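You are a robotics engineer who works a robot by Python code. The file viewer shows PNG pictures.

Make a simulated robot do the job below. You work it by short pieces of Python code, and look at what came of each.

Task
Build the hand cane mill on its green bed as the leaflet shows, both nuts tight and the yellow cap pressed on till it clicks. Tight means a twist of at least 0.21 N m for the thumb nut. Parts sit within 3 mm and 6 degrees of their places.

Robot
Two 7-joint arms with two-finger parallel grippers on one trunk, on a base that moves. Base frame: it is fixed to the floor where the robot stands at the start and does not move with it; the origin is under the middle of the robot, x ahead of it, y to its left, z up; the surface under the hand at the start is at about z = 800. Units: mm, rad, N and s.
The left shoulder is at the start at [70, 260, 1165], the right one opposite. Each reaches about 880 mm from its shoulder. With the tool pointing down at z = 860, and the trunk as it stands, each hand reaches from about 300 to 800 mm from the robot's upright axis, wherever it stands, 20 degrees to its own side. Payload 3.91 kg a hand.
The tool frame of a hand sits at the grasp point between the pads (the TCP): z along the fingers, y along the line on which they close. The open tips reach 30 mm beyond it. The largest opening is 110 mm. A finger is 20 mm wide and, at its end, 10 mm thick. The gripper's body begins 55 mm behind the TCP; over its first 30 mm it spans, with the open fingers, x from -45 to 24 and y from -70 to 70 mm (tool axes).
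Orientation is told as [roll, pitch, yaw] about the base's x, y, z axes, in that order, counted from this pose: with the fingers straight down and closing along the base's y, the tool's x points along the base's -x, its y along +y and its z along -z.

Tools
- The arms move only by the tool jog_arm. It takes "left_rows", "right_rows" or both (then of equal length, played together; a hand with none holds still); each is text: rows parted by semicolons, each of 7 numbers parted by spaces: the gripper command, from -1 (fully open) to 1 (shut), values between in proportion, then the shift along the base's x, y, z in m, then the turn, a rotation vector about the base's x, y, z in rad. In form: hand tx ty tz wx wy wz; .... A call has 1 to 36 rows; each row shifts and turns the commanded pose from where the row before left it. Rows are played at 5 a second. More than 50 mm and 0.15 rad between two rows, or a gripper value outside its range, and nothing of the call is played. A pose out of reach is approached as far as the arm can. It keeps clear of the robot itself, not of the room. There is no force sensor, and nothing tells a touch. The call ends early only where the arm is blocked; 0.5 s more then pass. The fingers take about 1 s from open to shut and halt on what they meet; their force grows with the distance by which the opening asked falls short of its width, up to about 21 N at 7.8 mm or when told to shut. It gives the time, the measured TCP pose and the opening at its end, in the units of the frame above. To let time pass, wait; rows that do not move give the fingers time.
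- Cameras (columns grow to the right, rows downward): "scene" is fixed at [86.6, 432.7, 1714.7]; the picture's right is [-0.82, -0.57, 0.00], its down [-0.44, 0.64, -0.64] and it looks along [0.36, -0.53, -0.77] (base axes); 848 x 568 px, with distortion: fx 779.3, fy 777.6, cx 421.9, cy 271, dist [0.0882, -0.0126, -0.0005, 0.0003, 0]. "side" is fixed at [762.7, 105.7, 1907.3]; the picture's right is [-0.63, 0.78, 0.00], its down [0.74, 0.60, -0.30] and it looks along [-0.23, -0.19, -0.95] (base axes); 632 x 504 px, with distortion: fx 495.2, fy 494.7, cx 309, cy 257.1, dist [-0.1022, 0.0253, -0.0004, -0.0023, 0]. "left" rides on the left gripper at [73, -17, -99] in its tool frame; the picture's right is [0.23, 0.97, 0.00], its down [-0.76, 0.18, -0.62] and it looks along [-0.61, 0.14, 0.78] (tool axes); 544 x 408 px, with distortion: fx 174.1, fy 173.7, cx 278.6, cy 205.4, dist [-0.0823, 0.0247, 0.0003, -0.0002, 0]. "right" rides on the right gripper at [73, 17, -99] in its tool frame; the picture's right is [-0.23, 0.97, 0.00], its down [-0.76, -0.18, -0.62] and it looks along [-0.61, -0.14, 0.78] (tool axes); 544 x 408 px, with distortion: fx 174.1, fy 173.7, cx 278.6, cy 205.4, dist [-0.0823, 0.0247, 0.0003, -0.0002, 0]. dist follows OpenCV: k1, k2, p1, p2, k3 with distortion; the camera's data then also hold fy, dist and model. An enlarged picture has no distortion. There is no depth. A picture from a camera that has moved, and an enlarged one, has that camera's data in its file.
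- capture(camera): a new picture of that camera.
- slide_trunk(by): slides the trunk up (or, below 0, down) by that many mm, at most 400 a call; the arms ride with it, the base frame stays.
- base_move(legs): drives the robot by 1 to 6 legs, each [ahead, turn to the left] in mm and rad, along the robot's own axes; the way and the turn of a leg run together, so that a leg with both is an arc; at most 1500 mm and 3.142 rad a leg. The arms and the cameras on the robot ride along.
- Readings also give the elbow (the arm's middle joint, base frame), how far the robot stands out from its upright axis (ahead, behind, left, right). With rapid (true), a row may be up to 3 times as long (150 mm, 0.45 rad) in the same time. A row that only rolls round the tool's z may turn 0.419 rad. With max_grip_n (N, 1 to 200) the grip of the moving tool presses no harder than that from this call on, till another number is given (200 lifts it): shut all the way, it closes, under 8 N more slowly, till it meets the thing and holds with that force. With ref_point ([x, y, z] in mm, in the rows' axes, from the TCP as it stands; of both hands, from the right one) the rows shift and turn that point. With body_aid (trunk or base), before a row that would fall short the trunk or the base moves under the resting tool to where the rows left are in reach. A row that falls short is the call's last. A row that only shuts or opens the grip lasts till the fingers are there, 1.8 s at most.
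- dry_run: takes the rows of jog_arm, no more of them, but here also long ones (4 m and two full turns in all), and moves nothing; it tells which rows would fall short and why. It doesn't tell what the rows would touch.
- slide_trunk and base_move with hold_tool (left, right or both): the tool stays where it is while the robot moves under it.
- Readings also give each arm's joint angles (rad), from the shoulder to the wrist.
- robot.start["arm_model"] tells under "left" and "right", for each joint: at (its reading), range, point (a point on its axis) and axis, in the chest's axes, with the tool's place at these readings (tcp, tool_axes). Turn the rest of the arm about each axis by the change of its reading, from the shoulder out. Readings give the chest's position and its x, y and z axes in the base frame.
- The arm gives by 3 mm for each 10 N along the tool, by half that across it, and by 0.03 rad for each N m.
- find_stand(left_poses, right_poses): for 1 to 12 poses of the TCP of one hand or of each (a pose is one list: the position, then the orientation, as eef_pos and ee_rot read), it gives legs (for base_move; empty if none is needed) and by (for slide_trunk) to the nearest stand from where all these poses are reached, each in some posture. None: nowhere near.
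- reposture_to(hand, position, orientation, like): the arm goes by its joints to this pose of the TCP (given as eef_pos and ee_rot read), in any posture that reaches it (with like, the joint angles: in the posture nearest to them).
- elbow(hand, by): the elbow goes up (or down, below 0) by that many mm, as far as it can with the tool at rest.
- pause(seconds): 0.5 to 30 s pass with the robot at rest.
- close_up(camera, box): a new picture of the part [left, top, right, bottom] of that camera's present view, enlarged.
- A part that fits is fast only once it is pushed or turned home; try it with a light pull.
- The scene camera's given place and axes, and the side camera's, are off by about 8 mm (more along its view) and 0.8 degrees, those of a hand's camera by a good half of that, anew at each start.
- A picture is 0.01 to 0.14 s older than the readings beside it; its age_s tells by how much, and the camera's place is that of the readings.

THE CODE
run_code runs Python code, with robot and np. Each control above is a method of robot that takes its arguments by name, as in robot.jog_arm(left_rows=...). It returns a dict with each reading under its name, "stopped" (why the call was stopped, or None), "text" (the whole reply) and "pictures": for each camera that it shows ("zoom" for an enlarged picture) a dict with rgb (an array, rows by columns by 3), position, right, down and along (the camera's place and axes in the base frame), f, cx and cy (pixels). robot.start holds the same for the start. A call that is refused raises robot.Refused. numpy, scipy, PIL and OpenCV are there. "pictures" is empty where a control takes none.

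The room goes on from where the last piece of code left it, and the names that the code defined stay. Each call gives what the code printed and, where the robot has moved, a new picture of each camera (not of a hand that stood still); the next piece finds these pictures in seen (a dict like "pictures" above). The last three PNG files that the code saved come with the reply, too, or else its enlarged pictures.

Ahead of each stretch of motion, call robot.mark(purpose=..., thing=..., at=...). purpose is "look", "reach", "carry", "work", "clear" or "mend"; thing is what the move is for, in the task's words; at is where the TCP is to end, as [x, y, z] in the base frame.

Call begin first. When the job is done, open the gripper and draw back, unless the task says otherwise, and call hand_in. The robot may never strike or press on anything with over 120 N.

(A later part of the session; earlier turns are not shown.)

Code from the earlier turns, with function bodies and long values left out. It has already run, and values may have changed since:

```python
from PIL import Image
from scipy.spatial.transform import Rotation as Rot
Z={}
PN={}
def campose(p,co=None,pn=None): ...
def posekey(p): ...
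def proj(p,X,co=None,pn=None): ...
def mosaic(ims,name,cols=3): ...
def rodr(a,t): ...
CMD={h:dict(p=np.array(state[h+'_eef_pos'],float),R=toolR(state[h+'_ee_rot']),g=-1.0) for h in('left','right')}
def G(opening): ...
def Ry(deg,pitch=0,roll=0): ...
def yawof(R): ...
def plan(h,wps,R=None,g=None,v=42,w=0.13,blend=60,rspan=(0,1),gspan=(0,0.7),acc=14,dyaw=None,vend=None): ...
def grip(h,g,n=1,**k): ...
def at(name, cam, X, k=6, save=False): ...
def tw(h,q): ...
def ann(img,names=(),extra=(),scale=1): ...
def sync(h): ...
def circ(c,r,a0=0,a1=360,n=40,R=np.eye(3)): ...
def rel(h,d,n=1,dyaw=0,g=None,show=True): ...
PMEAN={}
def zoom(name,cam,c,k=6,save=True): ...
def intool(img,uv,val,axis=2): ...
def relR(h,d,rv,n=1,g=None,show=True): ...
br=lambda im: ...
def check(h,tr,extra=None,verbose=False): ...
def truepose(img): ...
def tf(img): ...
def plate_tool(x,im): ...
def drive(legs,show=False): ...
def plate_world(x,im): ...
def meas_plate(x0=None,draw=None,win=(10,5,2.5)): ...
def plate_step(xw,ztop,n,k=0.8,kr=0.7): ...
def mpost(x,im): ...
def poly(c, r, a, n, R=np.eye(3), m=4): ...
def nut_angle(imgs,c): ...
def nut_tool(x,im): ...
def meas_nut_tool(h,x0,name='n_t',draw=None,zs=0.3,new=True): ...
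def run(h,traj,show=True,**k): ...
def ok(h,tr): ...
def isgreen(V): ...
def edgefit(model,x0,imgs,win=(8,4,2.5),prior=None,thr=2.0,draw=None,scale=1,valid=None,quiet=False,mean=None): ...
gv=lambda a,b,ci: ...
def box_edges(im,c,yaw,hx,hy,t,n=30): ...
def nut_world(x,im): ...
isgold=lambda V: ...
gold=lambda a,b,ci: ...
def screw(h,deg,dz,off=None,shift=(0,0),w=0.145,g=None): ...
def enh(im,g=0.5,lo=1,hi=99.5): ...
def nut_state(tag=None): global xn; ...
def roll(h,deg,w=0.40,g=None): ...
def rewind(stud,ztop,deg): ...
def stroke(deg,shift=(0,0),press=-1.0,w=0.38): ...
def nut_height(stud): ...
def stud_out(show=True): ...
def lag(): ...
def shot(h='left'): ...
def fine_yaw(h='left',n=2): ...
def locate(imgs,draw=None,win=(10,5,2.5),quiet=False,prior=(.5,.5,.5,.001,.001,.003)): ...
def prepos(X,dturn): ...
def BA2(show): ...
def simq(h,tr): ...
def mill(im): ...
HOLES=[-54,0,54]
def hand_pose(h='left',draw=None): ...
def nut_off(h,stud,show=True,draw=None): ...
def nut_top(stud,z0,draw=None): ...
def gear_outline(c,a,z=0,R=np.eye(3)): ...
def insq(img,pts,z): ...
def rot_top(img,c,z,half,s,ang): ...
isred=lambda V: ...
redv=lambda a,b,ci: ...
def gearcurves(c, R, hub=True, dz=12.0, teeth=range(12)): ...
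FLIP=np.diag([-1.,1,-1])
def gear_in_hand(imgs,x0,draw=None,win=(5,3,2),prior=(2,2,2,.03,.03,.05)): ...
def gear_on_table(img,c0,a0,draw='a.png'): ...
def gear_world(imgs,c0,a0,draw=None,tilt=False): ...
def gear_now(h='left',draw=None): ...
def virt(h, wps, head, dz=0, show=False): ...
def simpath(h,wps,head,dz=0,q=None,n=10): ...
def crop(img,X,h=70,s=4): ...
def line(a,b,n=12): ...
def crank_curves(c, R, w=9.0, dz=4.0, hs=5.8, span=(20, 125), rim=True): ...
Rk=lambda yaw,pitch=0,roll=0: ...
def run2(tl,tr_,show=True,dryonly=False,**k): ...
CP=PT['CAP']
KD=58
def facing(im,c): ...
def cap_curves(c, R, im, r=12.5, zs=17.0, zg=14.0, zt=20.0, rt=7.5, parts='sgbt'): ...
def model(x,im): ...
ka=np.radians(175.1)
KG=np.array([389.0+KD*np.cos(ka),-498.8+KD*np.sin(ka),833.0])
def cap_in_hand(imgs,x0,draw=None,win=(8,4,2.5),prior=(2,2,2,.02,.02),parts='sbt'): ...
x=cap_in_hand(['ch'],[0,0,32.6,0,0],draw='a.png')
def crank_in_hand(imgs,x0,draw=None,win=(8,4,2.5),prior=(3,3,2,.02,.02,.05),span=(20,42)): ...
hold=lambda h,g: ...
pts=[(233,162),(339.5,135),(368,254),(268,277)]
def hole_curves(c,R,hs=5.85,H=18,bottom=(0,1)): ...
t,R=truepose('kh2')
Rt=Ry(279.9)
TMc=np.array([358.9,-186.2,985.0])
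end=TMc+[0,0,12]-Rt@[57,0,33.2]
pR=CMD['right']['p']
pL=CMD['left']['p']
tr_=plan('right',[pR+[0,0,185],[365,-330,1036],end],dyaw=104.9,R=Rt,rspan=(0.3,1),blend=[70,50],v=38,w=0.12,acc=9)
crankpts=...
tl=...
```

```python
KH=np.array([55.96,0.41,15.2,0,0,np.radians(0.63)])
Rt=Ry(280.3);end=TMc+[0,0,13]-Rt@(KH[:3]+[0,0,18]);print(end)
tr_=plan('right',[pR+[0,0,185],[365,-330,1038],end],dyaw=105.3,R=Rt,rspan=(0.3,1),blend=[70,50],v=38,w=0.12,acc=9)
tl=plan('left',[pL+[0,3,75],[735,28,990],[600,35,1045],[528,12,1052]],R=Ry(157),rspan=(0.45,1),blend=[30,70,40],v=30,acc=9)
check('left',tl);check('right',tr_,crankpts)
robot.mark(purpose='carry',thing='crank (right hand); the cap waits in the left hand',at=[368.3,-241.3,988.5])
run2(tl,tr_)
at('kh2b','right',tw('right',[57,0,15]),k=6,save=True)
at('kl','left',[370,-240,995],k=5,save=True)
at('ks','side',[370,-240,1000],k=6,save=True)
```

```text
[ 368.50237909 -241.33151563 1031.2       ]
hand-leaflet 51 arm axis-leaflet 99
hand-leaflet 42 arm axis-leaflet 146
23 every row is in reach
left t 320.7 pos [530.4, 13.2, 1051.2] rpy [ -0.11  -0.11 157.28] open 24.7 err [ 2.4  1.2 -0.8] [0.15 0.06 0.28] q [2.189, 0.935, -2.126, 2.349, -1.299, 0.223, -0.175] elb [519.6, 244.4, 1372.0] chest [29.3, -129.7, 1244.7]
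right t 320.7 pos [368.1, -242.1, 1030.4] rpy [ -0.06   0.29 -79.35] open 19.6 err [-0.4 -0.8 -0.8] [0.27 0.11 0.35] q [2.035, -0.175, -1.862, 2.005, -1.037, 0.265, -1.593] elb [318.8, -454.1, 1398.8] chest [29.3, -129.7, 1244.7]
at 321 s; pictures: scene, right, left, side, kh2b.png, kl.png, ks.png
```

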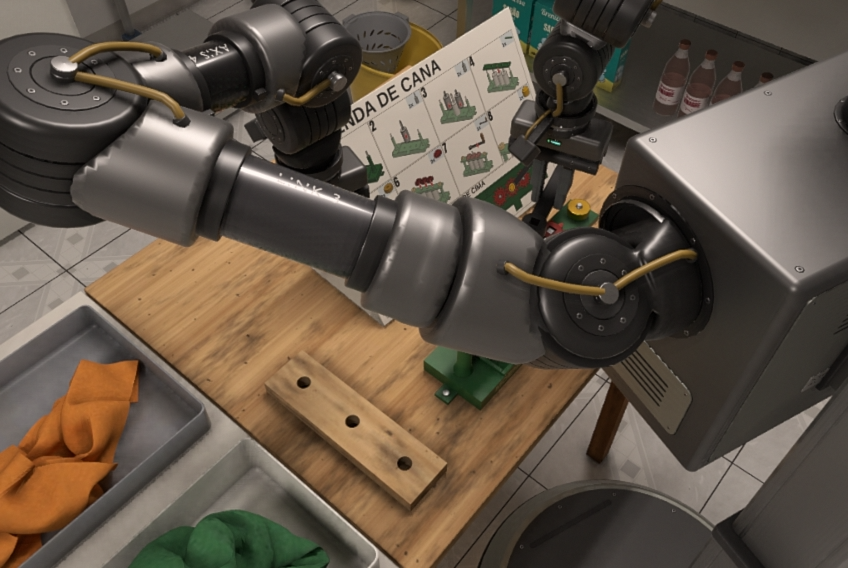

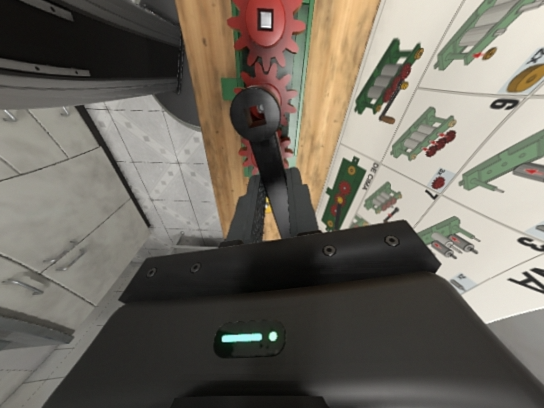

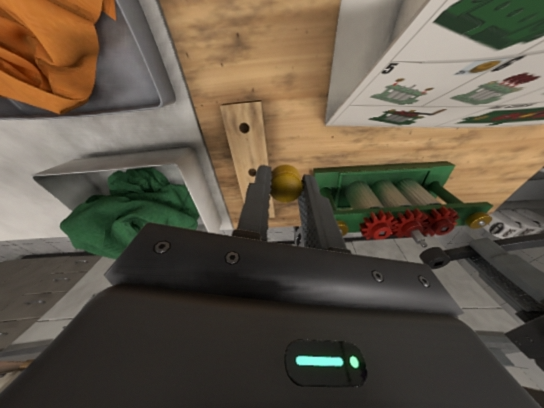

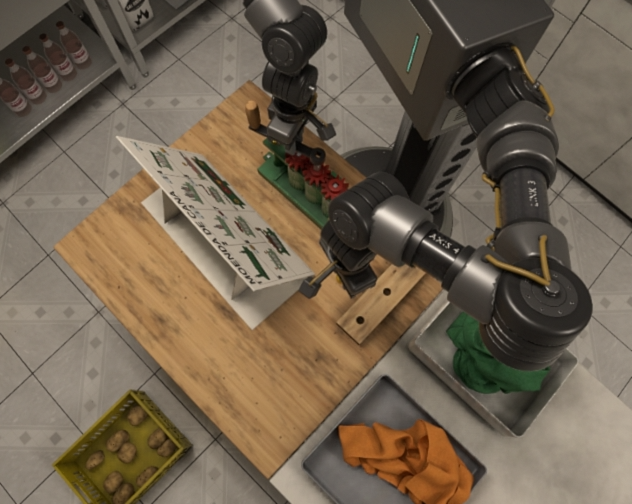

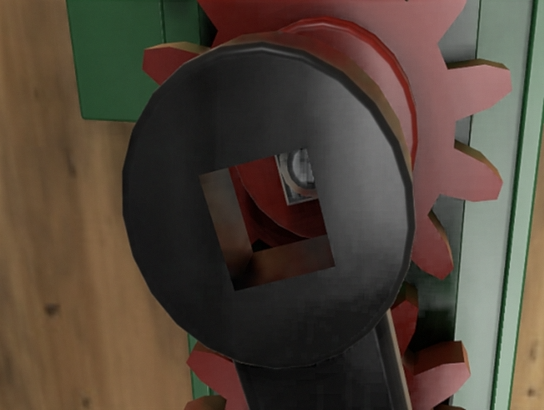

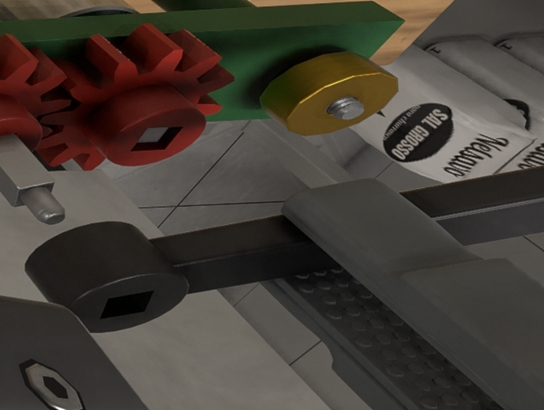

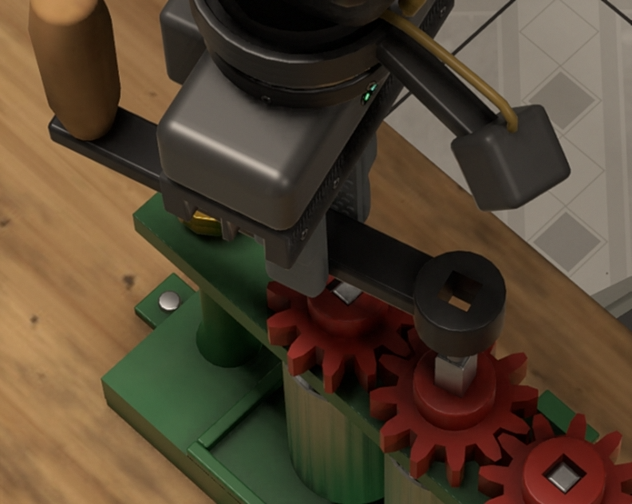

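```python
pts=[(199,174.5),(307,147),(335,266.5),(233.5,290)]
for z in(13,14,15.2): print(z,insq('kh2b',pts,z),intool('kh2b',pts[3],z).round(2),intool('kh2b',(252,253),z+18).round(2))
GW=[([363.63,-132.38,955.14],-4.71),([358.83,-186.5,955.14],9.95),([354.36,-240.22,955.14],-4.82)]
HOLES[:]=[]
def gears_all(): return sum([gearcurves(np.array(c),rodr([0,0,1],np.radians(a)),hub=(k!=1)) for k,(c,a) in enumerate(GW)],[])
def locate2(imgs,draw=None,win=(8,4,2.5),prior=(.7,.7,.7,.0015,.0015,.003),quiet=False):
    key=posekey(Z[imgs[0]]);Gc=gears_all();M={im:Gc+mill(im) for im in imgs};ng=len(Gc)
    def model(x,im): PN[key]=np.array(x);return M[im]
    x=edgefit(model,PMEAN[key],imgs,valid=lambda a,b,ci:redv(a,b,ci) if ci<ng else gv(a,b,ci),prior=list(prior),draw=draw,win=win,quiet=True)
    t,R=truepose(imgs[0])
    if not quiet: print('located',t.round(2),yawof(R).round(2),'corr',x[:3].round(2),np.degrees(x[3:]).round(2))
    return t,R
def right_pose(draw=None):
    zoom('ra','right',[268,70],k=3,save=False);zoom('rb','right',[268,130],k=3.5,save=False)
    return locate2(['ra','rb'],draw)
t,R=right_pose('a.png')
at('la','left',[360,-186,900],k=3);at('lb','left',[360,-186,955],k=5);at('kl2','left',[378,-300,1010],k=4)
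locate2(['la','lb'],'b.png')
def model(x,im):
    Rc=R@Rot.from_rotvec(x[3:6]).as_matrix()@FLIP;c=t+R@x[:3]
    o=poly(c,5.84,0,4,Rc,m=8)
    if Z[im]['cam']=='right': o+=[poly(c-Rc[:,2]*18,5.84,0,4,Rc,m=8)[0],poly(c-Rc[:,2]*18,5.84,0,4,Rc,m=8)[3]]
    return o
xk=edgefit(model,KH,['kh2b','kl','ks'],win=(6,3,2),prior=[2,2,2,.03,.03,.03],draw='c.png');print(np.degrees(xk[3:]))
```

```text
13 (array([56.27,  0.58]), np.float64(0.79), np.float64(11.55)) [50.6  -5.31 13.  ] [50.49 -5.49 31.  ]
14 (array([56.11,  0.41]), np.float64(0.79), np.float64(11.65)) [50.39 -5.53 14.  ] [50.31 -5.68 32.  ]
15.2 (array([55.92,  0.22]), np.float64(0.79), np.float64(11.77)) [50.14 -5.78 15.2 ] [50.09 -5.91 33.2 ]
located [ 366.9  -242.2  1030.61] [ -0.01   0.26 -79.49] corr [-1.2  -0.1   0.21] [-0.02 -0.06 -0.13]
located [ 530.94   11.48 1052.19] [ -0.11  -0.09 157.31] corr [ 0.54 -1.72  0.99] [-0.01 -0.02  0.03]
fit [55.86  0.18 15.18  0.    0.01  0.01] n 117 med 0.25
[0.28595492 0.47490479 0.35902163]
at 321 s; pictures: a.png, b.png, c.png
```

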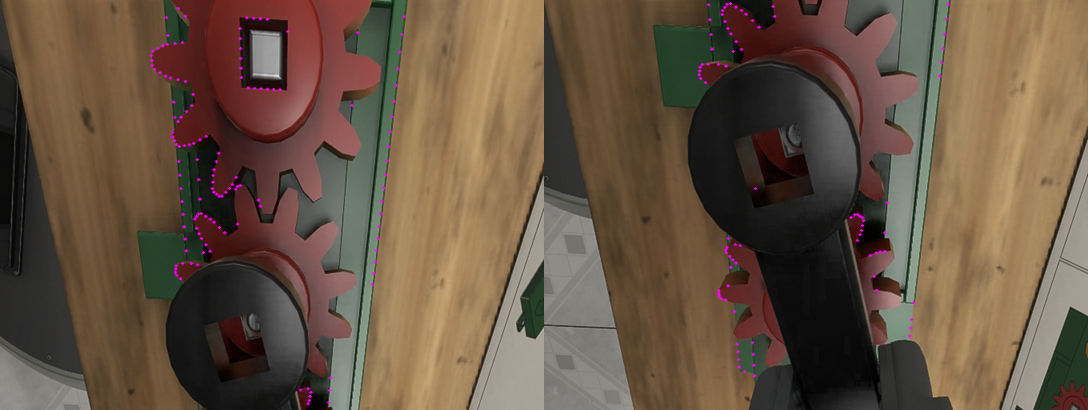

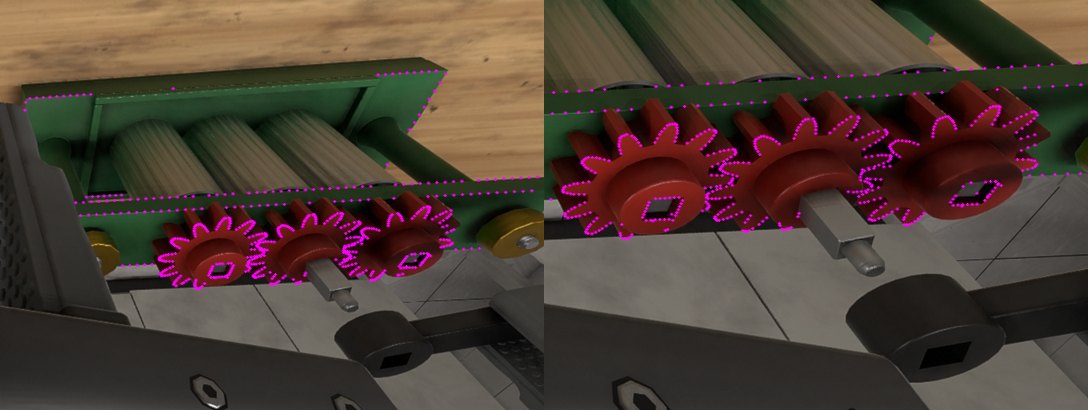

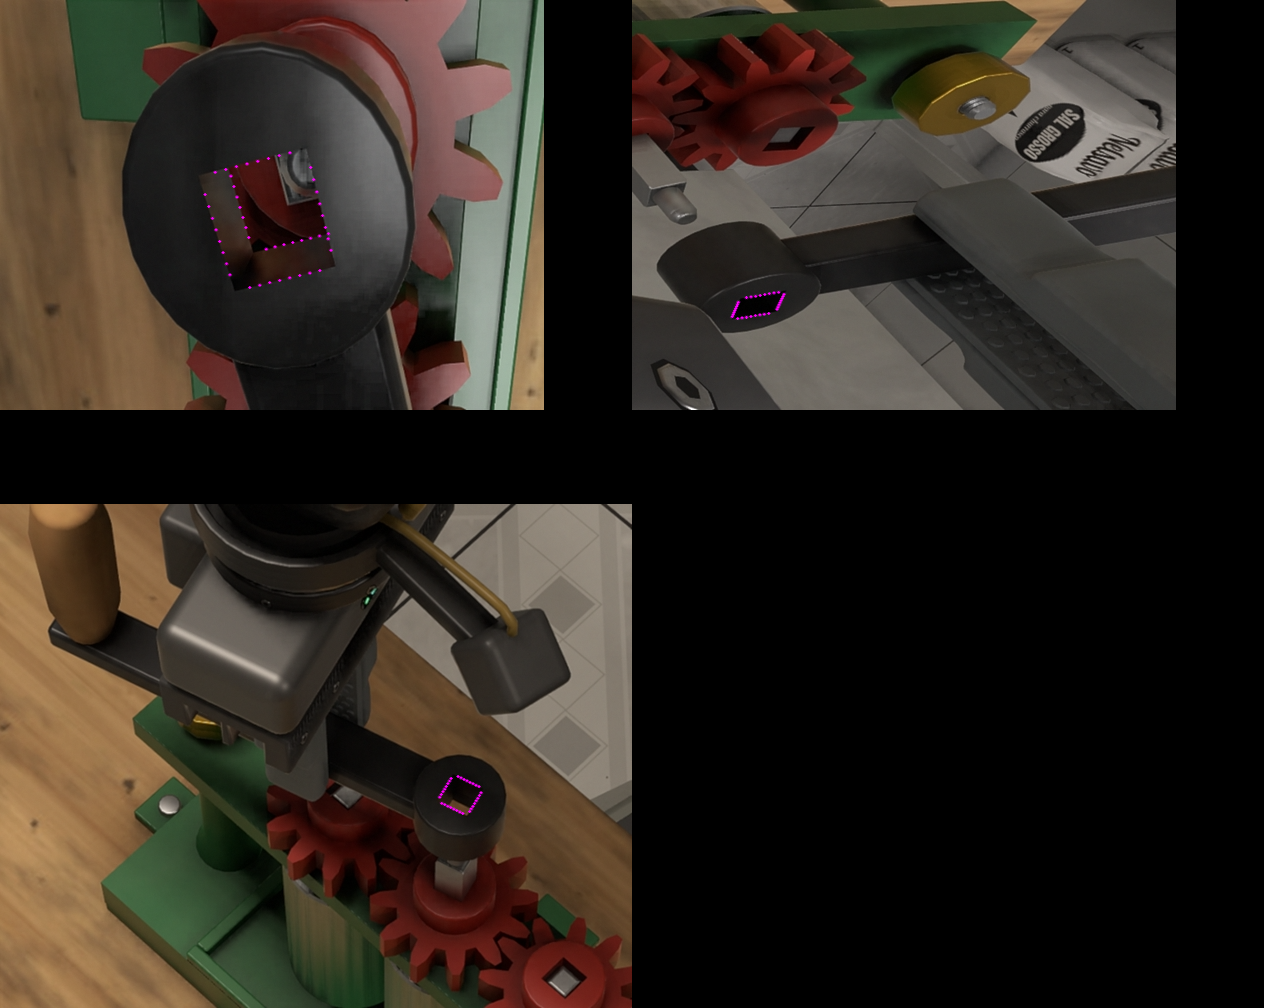

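```python
KH=xk.copy()
at('lp','left',[359,-186,975],k=6)
def shaft_curves(x,im):
    c=np.array([x[0],x[1],x[2]]);Rz=rodr([0,0,1],x[3]);o=poly(c,x[4],0,4,Rz,m=6)
    o.append(circ(np.array([x[0],x[1],x[5]]),x[6],0,350,20));return o
xs=edgefit(shaft_curves,[358.9,-186.2,975.3,np.radians(10.1),4.85,985.1,2.4],['lp','gsM'],win=(5,3,2),prior=[1,1,1,.03,.3,1,.3],draw='a.png',scale=2);print(np.degrees(xs[3]))
def crank_now(draw=None):
    t,R=right_pose(draw);at('kh2b','right',tw('right',[57,0,15]),k=6);at('kl','left',t+R@[56,0,22],k=6);at('ks','side',t+R@[30,0,22],k=6)
    def model(x,im):
        Rc=R@Rot.from_rotvec(x[3:6]).as_matrix()@FLIP;c=t+R@x[:3];o=poly(c,5.84,0,4,Rc,m=8)
        if Z[im]['cam']=='right': o+=[poly(c-Rc[:,2]*18,5.84,0,4,Rc,m=8)[k] for k in(0,3)]
        return o
    x=edgefit(model,KH,['kh2b','kl','ks'],win=(5,3,2),prior=[1,1,1.5,.02,.02,.02],quiet=True)
    Rc=R@Rot.from_rotvec(x[3:6]).as_matrix()@FLIP;bot=t+R@x[:3]-Rc[:,2]*18;ang=np.degrees(np.arctan2(Rc[1,0],Rc[0,0]))
    print('in hand',x[:3].round(2),np.degrees(x[3:]).round(2),'| hub bottom',bot.round(2),'dir',round(ang,2),'axis',np.degrees(Rc[:2,2]).round(2))
    return t,R,bot,ang,x
t,R,bot,ang,x=crank_now()
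Image.fromarray(ann('kh2b',[],[[xs[0],xs[1],xs[5]]]+list(np.concatenate(poly(xs[:3],4.85,xs[3],4,m=5))),scale=2)).save('b.png')
```

```text
fit [ 359.29 -185.78  976.51    0.17    4.94  986.41    2.59] n 85 med 0.27
9.828332520667104
located [ 366.92 -242.2  1030.65] [ -0.02   0.26 -79.49] corr [-1.18 -0.1   0.25] [-0.02 -0.05 -0.14]
in hand [55.81  0.17 15.25] [0.36 0.51 0.23] | hub bottom [ 356.73 -187.02  997.65] dir -79.73 axis [ 0.51 -0.68]
at 321 s; pictures: b.png
```

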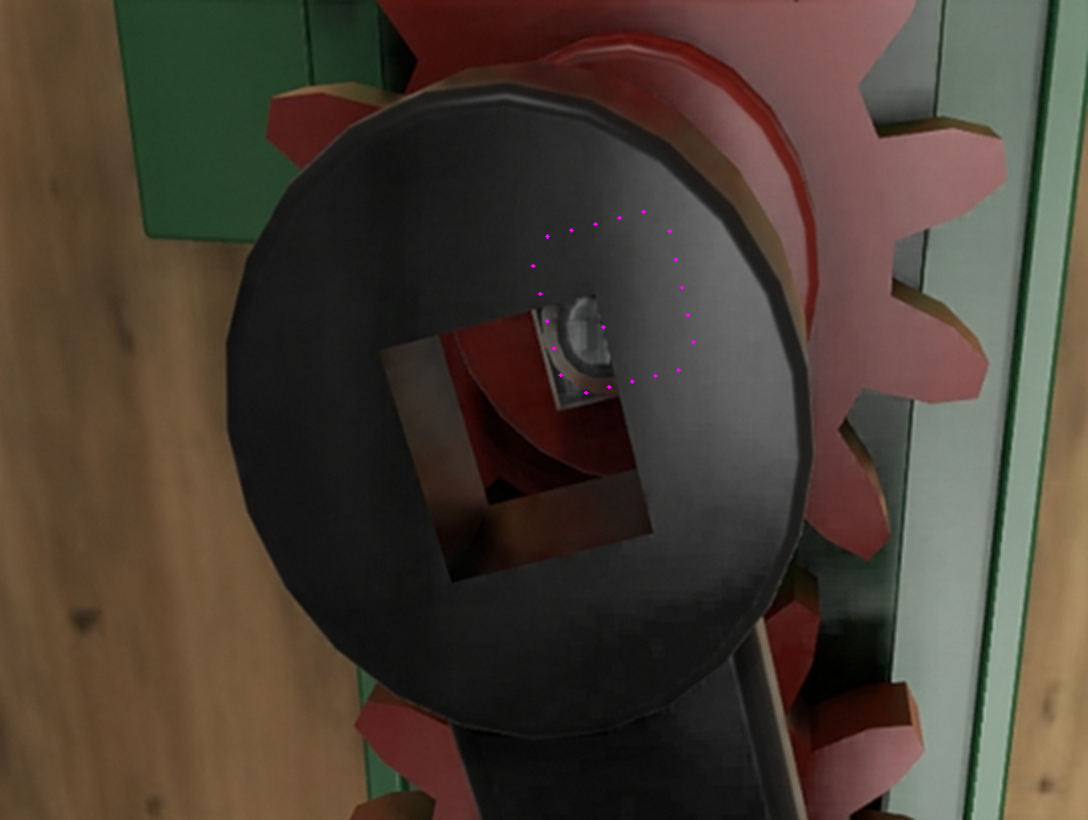

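```python
SM=np.array([358.85,-186.3,975.3])
def crank_step(t,R,bot,ang,x,z,gain=0.75,n=2,rg=0.0):
    Rc=R@Rot.from_rotvec(x[3:6]).as_matrix()@FLIP
    w=rg*np.r_[np.cross(Rc[:,2],[0,0,1])[:2],np.radians(-80.1-ang)]
    d=np.r_[gain*(SM-bot)[:2],z-bot[2]]-np.cross(w,bot-t)
    relR('right',d,w,n=n)
crank_step(t,R,bot,ang,x,987.0,gain=0.8,n=3,rg=0.6)
t,R,bot,ang,x=crank_now()
if np.linalg.norm((SM-bot)[:2])<1.8:
    crank_step(t,R,bot,ang,x,977.5,gain=0.65,n=3)
    t,R,bot,ang,x=crank_now()
mosaic([ann('kh2b',[],[[SM[0],SM[1],985.2]]+list(np.concatenate(poly(SM,4.85,np.radians(10),4,m=5)))),Z['kl']['rgb']],'a.png',2)
```

```text
right t 322.3 pos [367.5, -241.0, 1021.6] rpy [ -0.29  -0.4  -79.35] open 19.6 err [-2.3 -0.4  0.6] [-0.04  0.51  0.57] q [2.019, -0.19, -1.88, 1.993, -1.04, 0.248, -1.597] elb [326.6, -448.6, 1395.2] chest [29.4, -129.3, 1244.7]
located [ 368.74 -241.94 1021.11] [ -0.17  -0.42 -79.54] corr [ 1.24 -0.94 -0.49] [ 0.01 -0.12 -0.19]
in hand [55.68 -0.12 16.11] [-0.02  0.54  0.16] | hub bottom [ 358.44 -187.3   986.59] dir -79.7 axis [ 0.17 -0.1 ]
right t 323.3 pos [369.3, -240.6, 1011.6] rpy [ -0.29  -0.4  -79.35] open 19.6 err [-0.8 -0.7 -0.3] [-0.04  0.51  0.57] q [1.998, -0.201, -1.895, 1.984, -1.037, 0.229, -1.6] elb [326.6, -445.6, 1387.7] chest [29.3, -129.4, 1244.7]
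located [ 369.51 -240.97 1011.17] [ -0.17  -0.41 -79.52] corr [ 0.21 -0.37 -0.43] [ 0.01 -0.11 -0.16]
in hand [55.74 -0.24 16.32] [-1.18  0.16  0.14] | hub bottom [ 359.43 -186.35  976.45] dir -79.66 axis [-1.03  0.06]
at 323 s; pictures: scene, right, side, a.png
```

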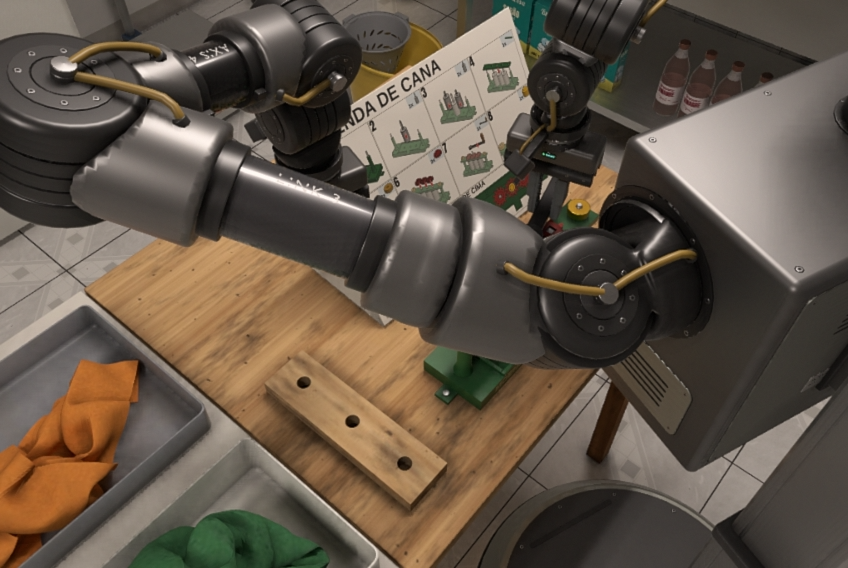

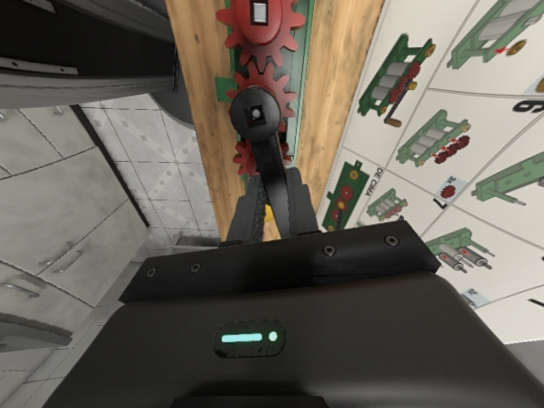

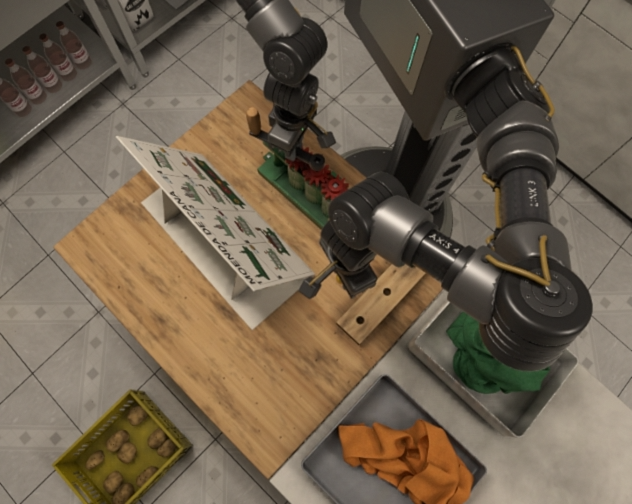

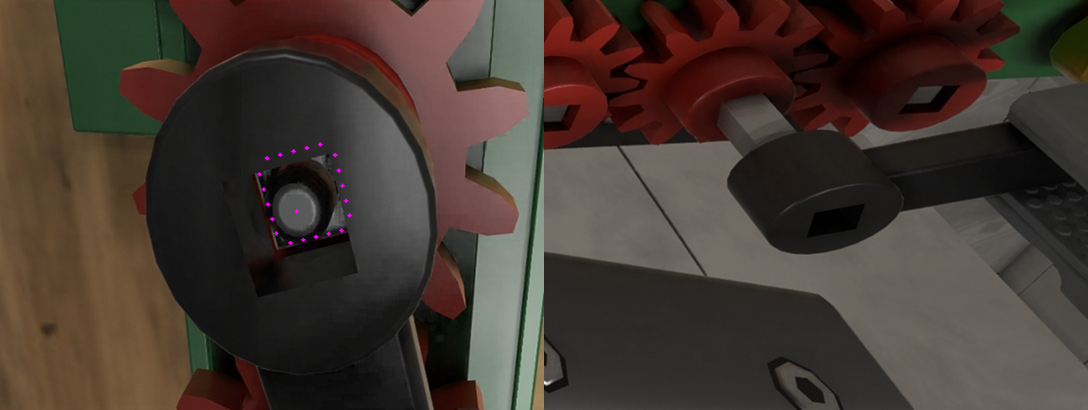

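```python
im=rot_top('kh2b',SM,975.5,10,40,10.0)
Image.fromarray(enh(im)).save('a.png')
print(bot)
```

```text
[ 359.43488133 -186.35241156  976.45340015]
at 323 s; pictures: a.png
```

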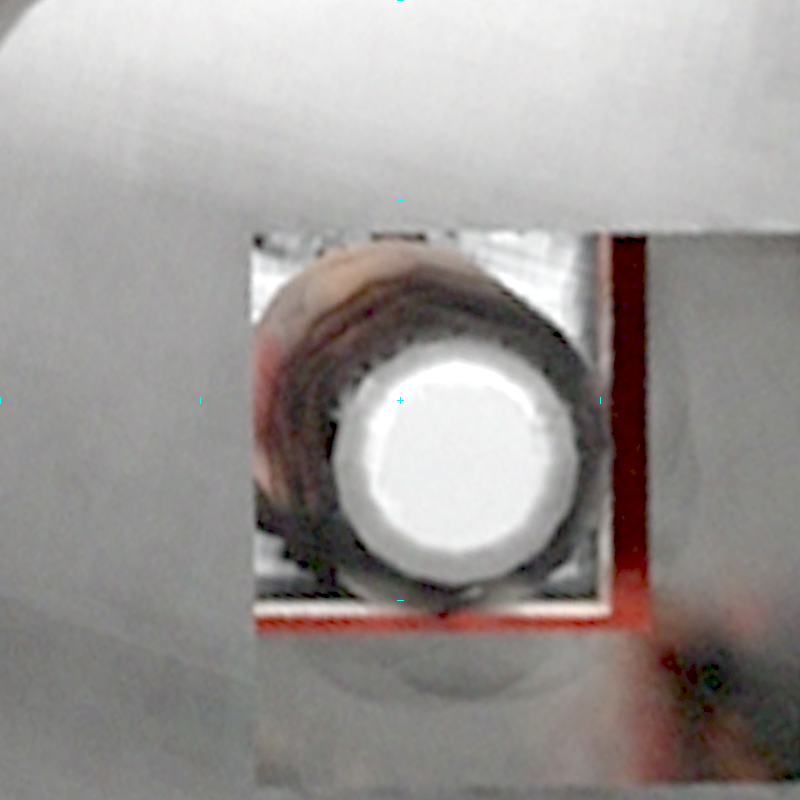

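```python
rel('right',[-0.2,0.1,-7],n=3)
t,R,bot,ang,x=crank_now()
if bot[2]<971.5 and x[2]>14.2:
    crank_step(t,R,bot,ang,x,962.0,gain=0.5,n=3)
    t,R,bot,ang,x=crank_now()
mosaic([Z['kh2b']['rgb'],Z['kl']['rgb']],'a.png',2)
```

```text
right t 324.3 pos [368.5, -239.9, 1004.5] rpy [ -0.29  -0.4  -79.35] open 19.6 err [-1.4 -0.1 -0.4] [-0.04  0.51  0.57] q [1.984, -0.206, -1.906, 1.983, -1.035, 0.213, -1.599] elb [328.8, -447.5, 1384.1] chest [29.4, -129.4, 1244.7]
located [ 369.16 -240.49 1004.71] [ -0.11  -0.43 -79.52] corr [ 0.66 -0.59  0.21] [ 0.   -0.17 -0.17]
in hand [55.6  -0.06 16.09] [-0.51  0.66  0.4 ] | hub bottom [ 359.09 -185.86  970.21] dir -79.92 axis [-0.35 -0.3 ]
right t 325.2 pos [369.8, -239.7, 997.3] rpy [ -0.23  -0.29 -79.58] open 19.6 err [0.1 0.3 0.6] [0.09 0.48 0.34] q [1.969, -0.213, -1.918, 1.977, -1.033, 0.199, -1.604] elb [329.3, -445.5, 1375.0] chest [29.3, -129.6, 1244.7]
located [ 369.38 -240.47  997.1 ] [ -0.17  -0.34 -79.53] corr [-0.42 -0.77 -0.2 ] [-0.04 -0.06  0.06]
in hand [55.82  0.03 15.94] [-0.35  0.7   0.38] | hub bottom [ 359.26 -185.56  962.83] dir -79.91 axis [-0.11 -0.39]
at 325 s; pictures: scene, right, side, a.png
```

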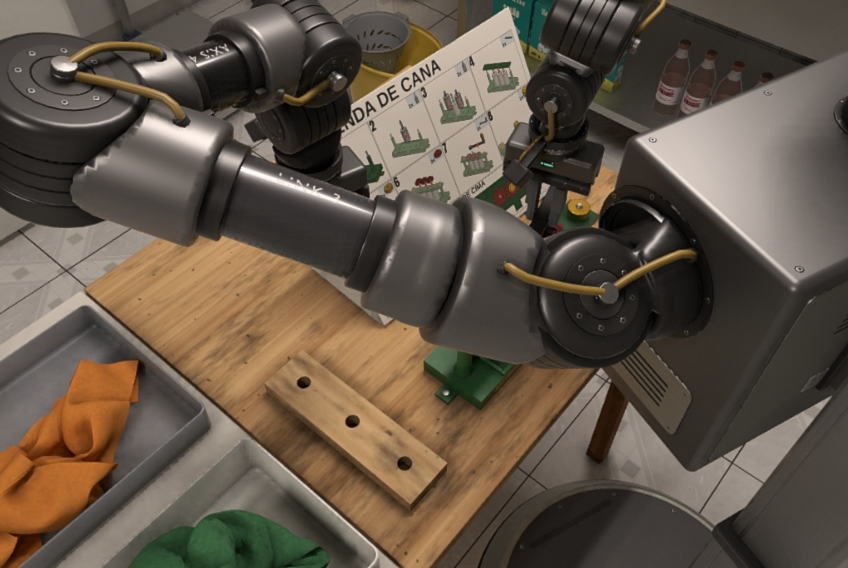

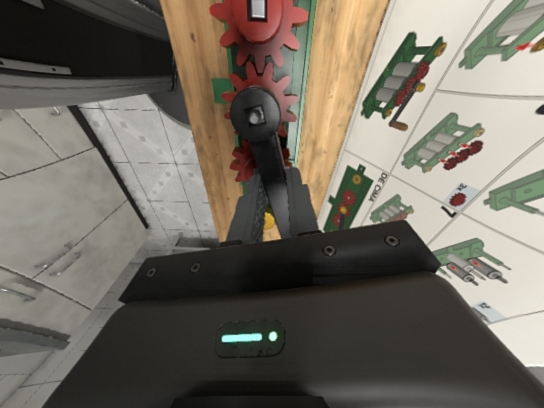

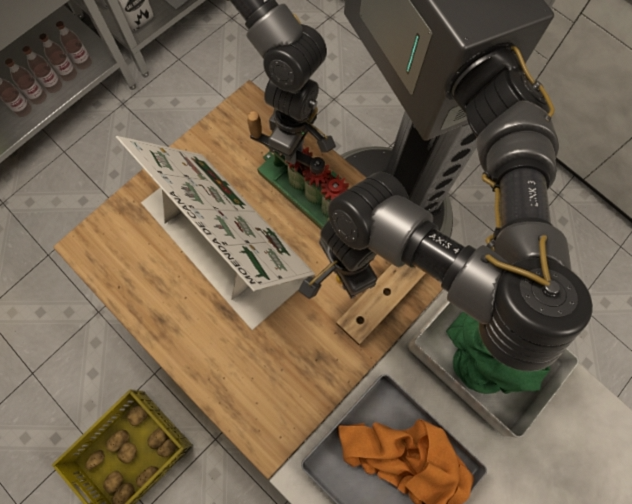

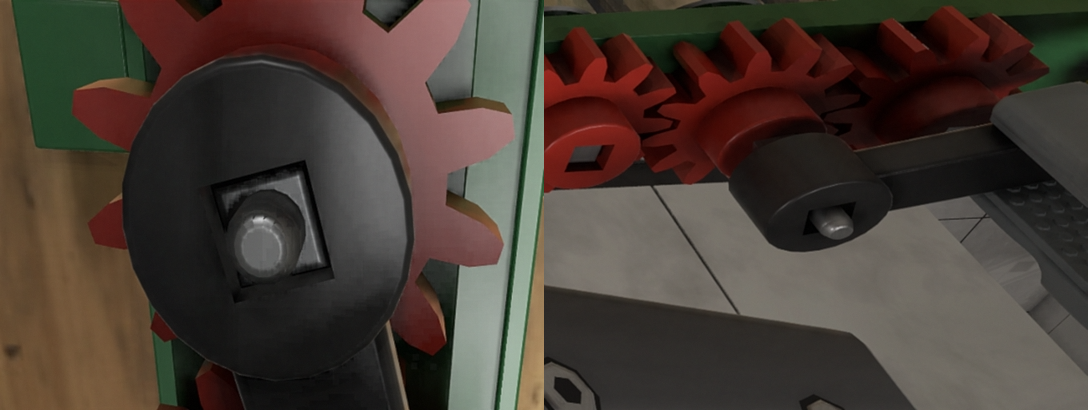

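```python
crank_step(t,R,bot,ang,x,954.9,gain=0.5,n=3)
t,R,bot,ang,x=crank_now()
mosaic([Z['kh2b']['rgb'],Z['kl']['rgb']],'a.png',2)
Image.fromarray(Z['ks']['rgb']).save('b.png')
```

```text
right t 326.1 pos [368.2, -241.0, 988.8] rpy [ -0.06  -0.34 -79.64] open 19.6 err [-1.3 -0.6  0. ] [0.06 0.3  0.28] q [1.953, -0.216, -1.93, 1.977, -1.03, 0.178, -1.6] elb [334.8, -444.8, 1370.7] chest [29.4, -129.5, 1244.7]
located [ 368.51 -240.92  989.19] [ -0.06  -0.39 -79.69] corr [0.31 0.08 0.39] [-0.05 -0.   -0.05]
in hand [56.12  0.11 13.72] [-0.16  2.03  0.13] | hub bottom [ 358.51 -185.26  957.1 ] dir -79.82 axis [ 0.19 -1.63]
at 326 s; pictures: scene, right, side, a.png, b.png
```

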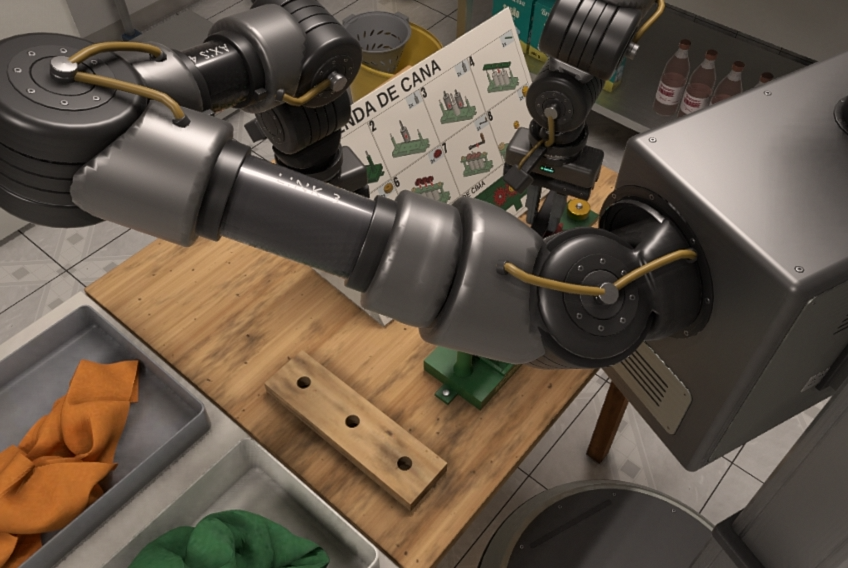

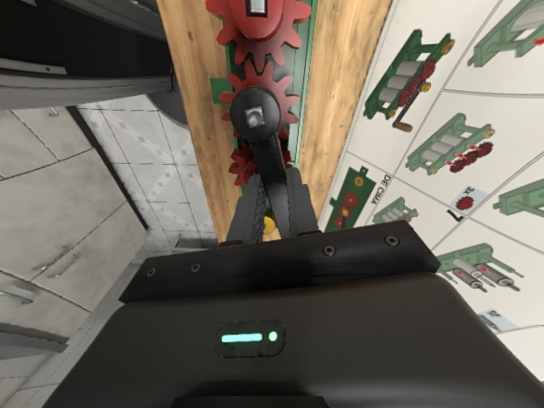

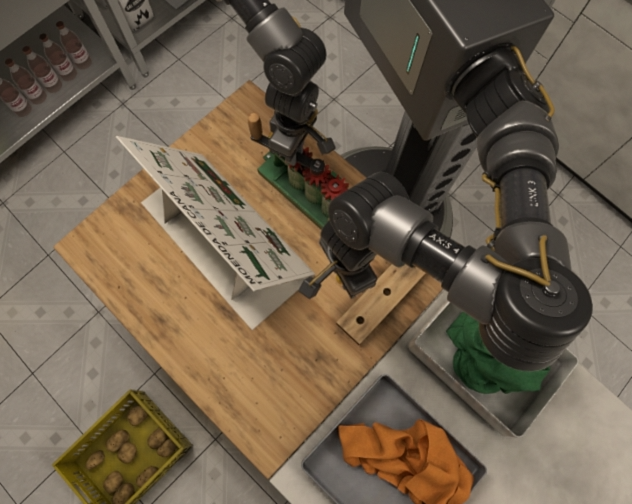

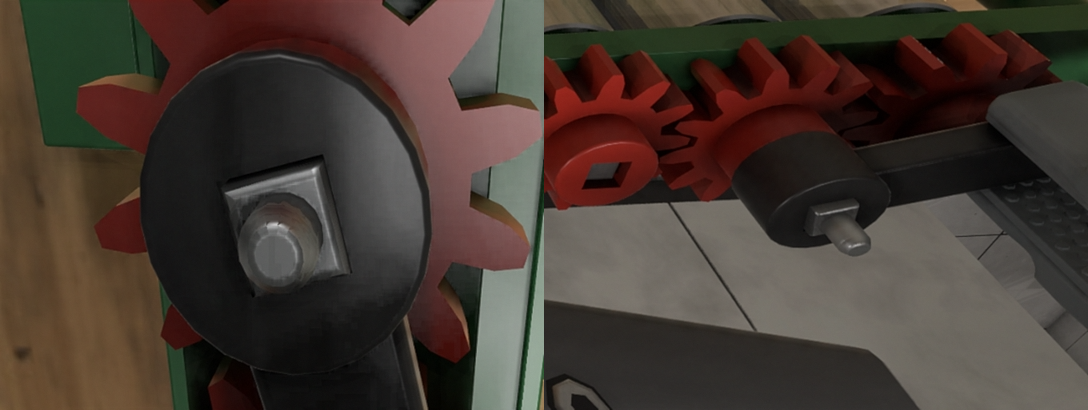

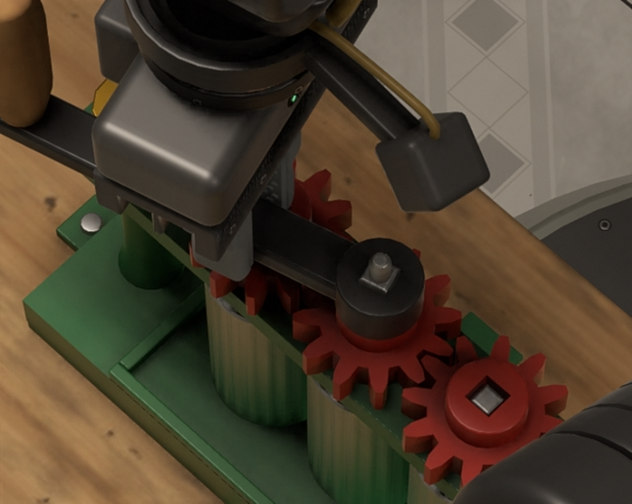

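```python
def rim_curves(c,Rc,im,r,H=18,ch=0.5):
    cc,_=campose(Z[im]);d=Rc.T@(cc-c);a=np.degrees(np.arctan2(d[1],d[0]));o=[]
    def arc(cen,rr,a0,a1,skip):
        A=np.linspace(a0,a1,30);keep=np.abs((A+180)%360-180)>skip
        idx=np.flatnonzero(keep);out=[]
        for seg in np.split(idx,np.flatnonzero(np.diff(idx)>1)+1):
            if len(seg)>2: out.append(circ(cen,rr,A[seg[0]],A[seg[-1]],len(seg),Rc))
        return out
    o+=arc(c-Rc[:,2]*ch,r,a+105,a+255,0)
    o+=arc(c-Rc[:,2]*(H-ch),r,a-65,a+65,42)
    return o
# reference: the crank on the table
R0=Rk(np.radians(175));A0={}
xr=edgefit(lambda x,im:rim_curves(x[:3],R0,im,x[3],x[4]),[388.5,-498.8,818.4,15.8,18],['k1','k2','k3'],win=(6,3,2),prior=[1,1,1,1,1],draw='a.png')
Rc=Rk(np.radians(-79.9))
xs_=edgefit(lambda x,im:rim_curves(x[:3],Rc,im,xr[3],xr[4]),[358.9,-186.0,973.3],['kh2b','kl','ks'],win=(6,3,2),prior=[1,1,2],draw='b.png')
```

```text
fit [ 388.44 -498.76  818.21   15.83   18.37] n 164 med 0.24
fit [ 358.52 -186.01  972.94] n 152 med 0.58
at 326 s; pictures: a.png, b.png
```

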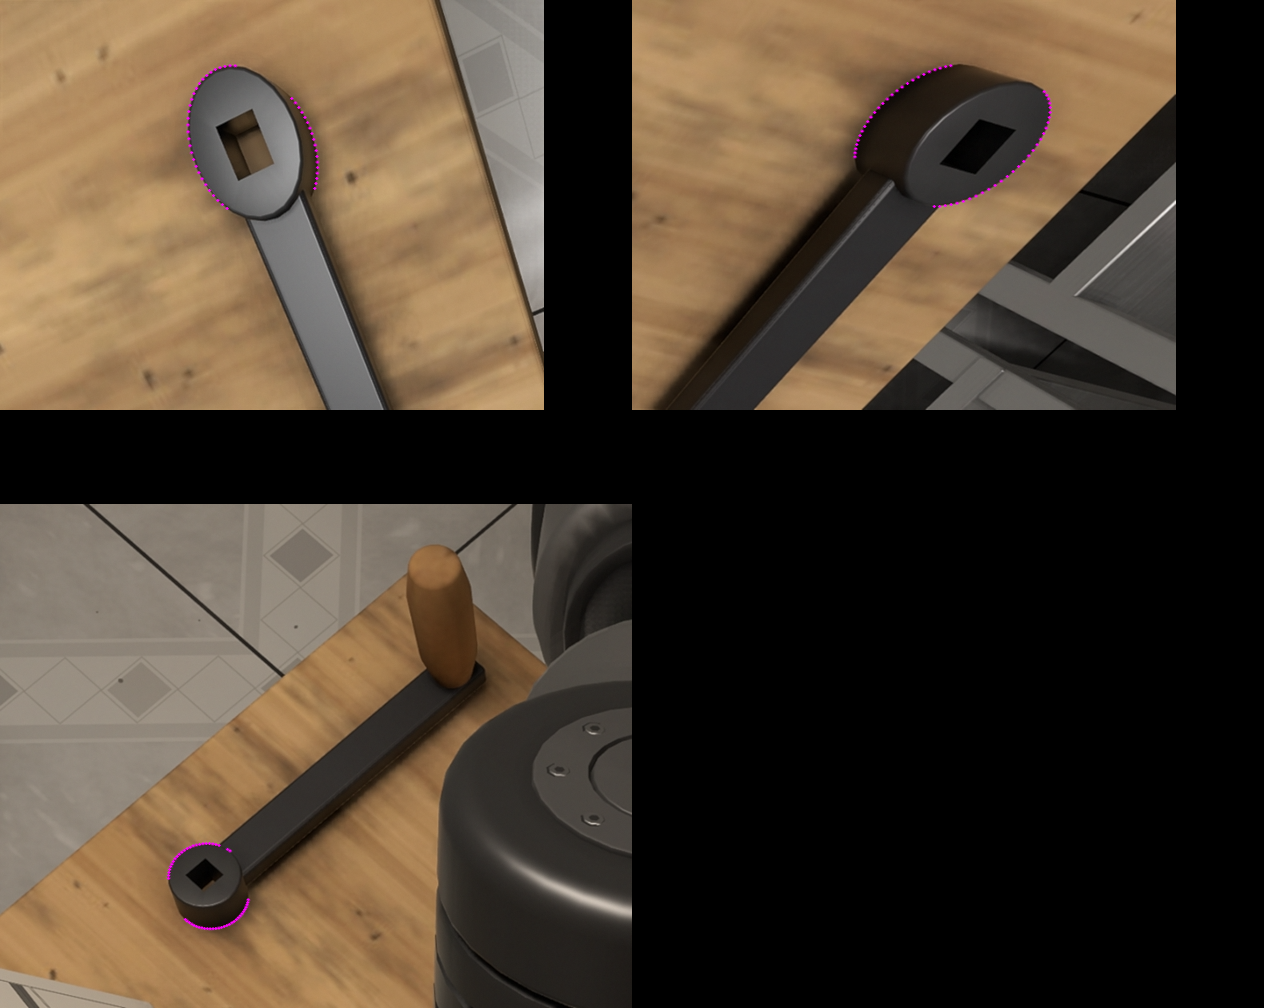

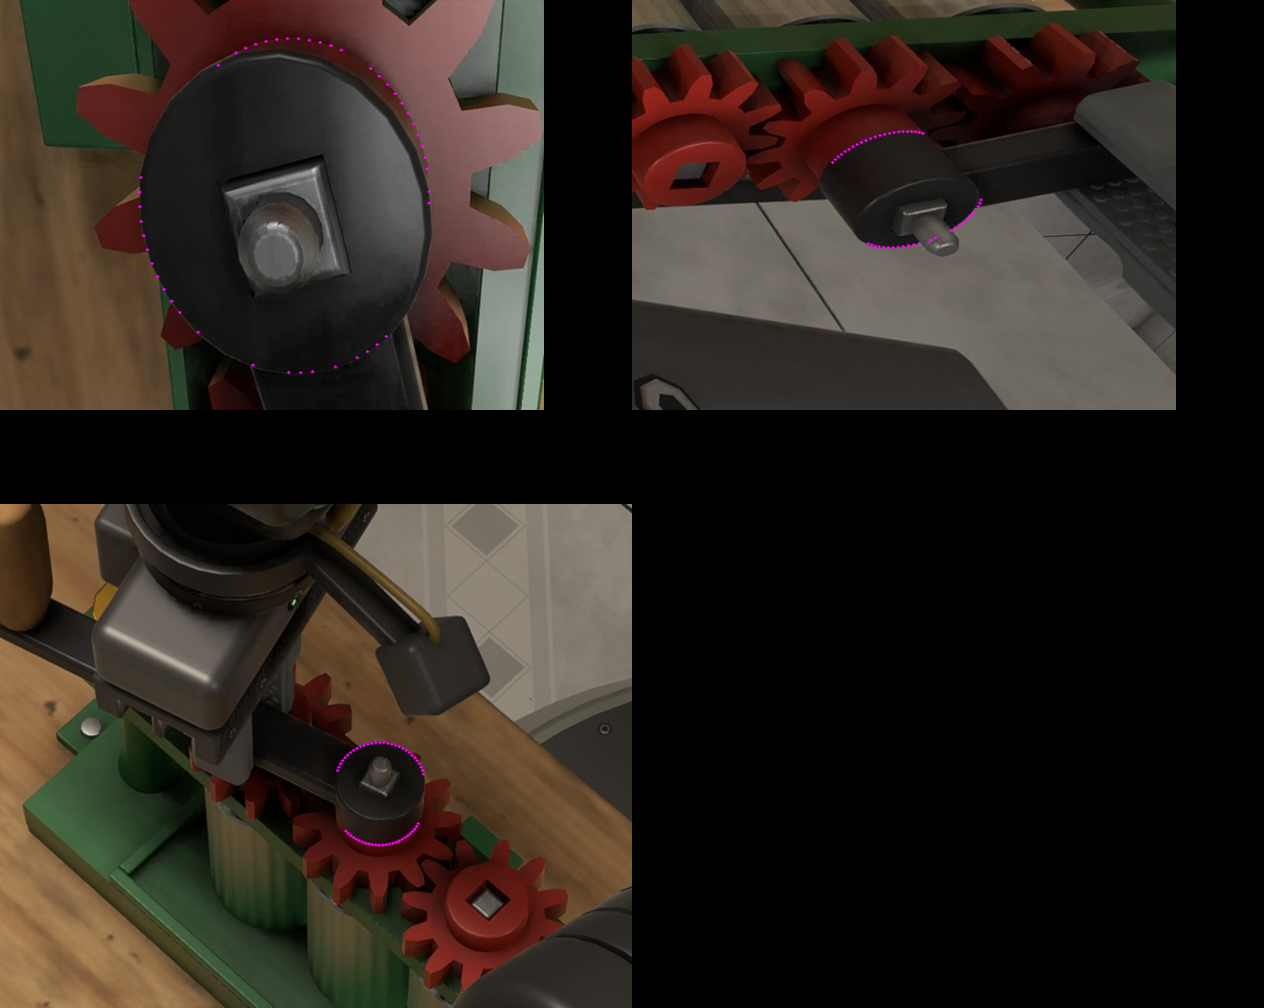

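```python
robot.mark(purpose='clear',thing='crank',at=[340,-440,1092])
grip('right',G(32))
t,R=right_pose();CMD['right']['p']=t.copy();CMD['right']['R']=R.copy()
at('kh2b','right',tw('right',[57,0,15]),k=6);at('kl','left',[359,-186,965],k=6);at('ks','side',[370,-240,975],k=6)
xs_=edgefit(lambda x,im:rim_curves(x[:3],Rc,im,xr[3],xr[4]),[358.9,-186.0,973.3],['kh2b','kl','ks'],win=(6,3,2),prior=[1,1,2],draw='b.png')
def pin_curves(x,im):
    o=[circ(np.array([x[0],x[1],x[2]]),x[3],0,350,24)];return o
xp=edgefit(pin_curves,[358.7,-186.3,985.2,2.45],['kh2b','kl','ks'],win=(6,3,2),prior=[1,1,1,.3],draw='a.png')
```

```text
right t 327.1 pos [367.9, -241.2, 988.5] rpy [ -0.06  -0.34 -79.64] open 31.9 err [-1.6 -0.8 -0.3] [  24.13 -178.08    1.24] q [1.951, -0.216, -1.932, 1.977, -1.03, 0.178, -1.602] elb [334.8, -444.8, 1370.7] chest [29.1, -129.4, 1244.7]
Traceback (most recent call last):
  File "code148", line 15, in right_pose
    return locate2(['ra','rb'],draw)
  File "code148", line 9, in locate2
    x=edgefit(model,PMEAN[key],imgs,valid=lambda a,b,ci:redv(a,b,ci) if ci<ng else gv(a,b,ci),prior=list(prior),draw=draw,win=win,quiet=True)
  File "code76", line 28, in edgefit
    s=least_squares(f,x,x_scale='jac');x=s.x
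  File "code76", line 25, in f
    r=np.concatenate(r);c=0.7 if w<5 else 2
ValueError: need at least one array to concatenate
at 327 s; pictures: scene, right, side, 1160_zoom.png, 1161_zoom.png
```

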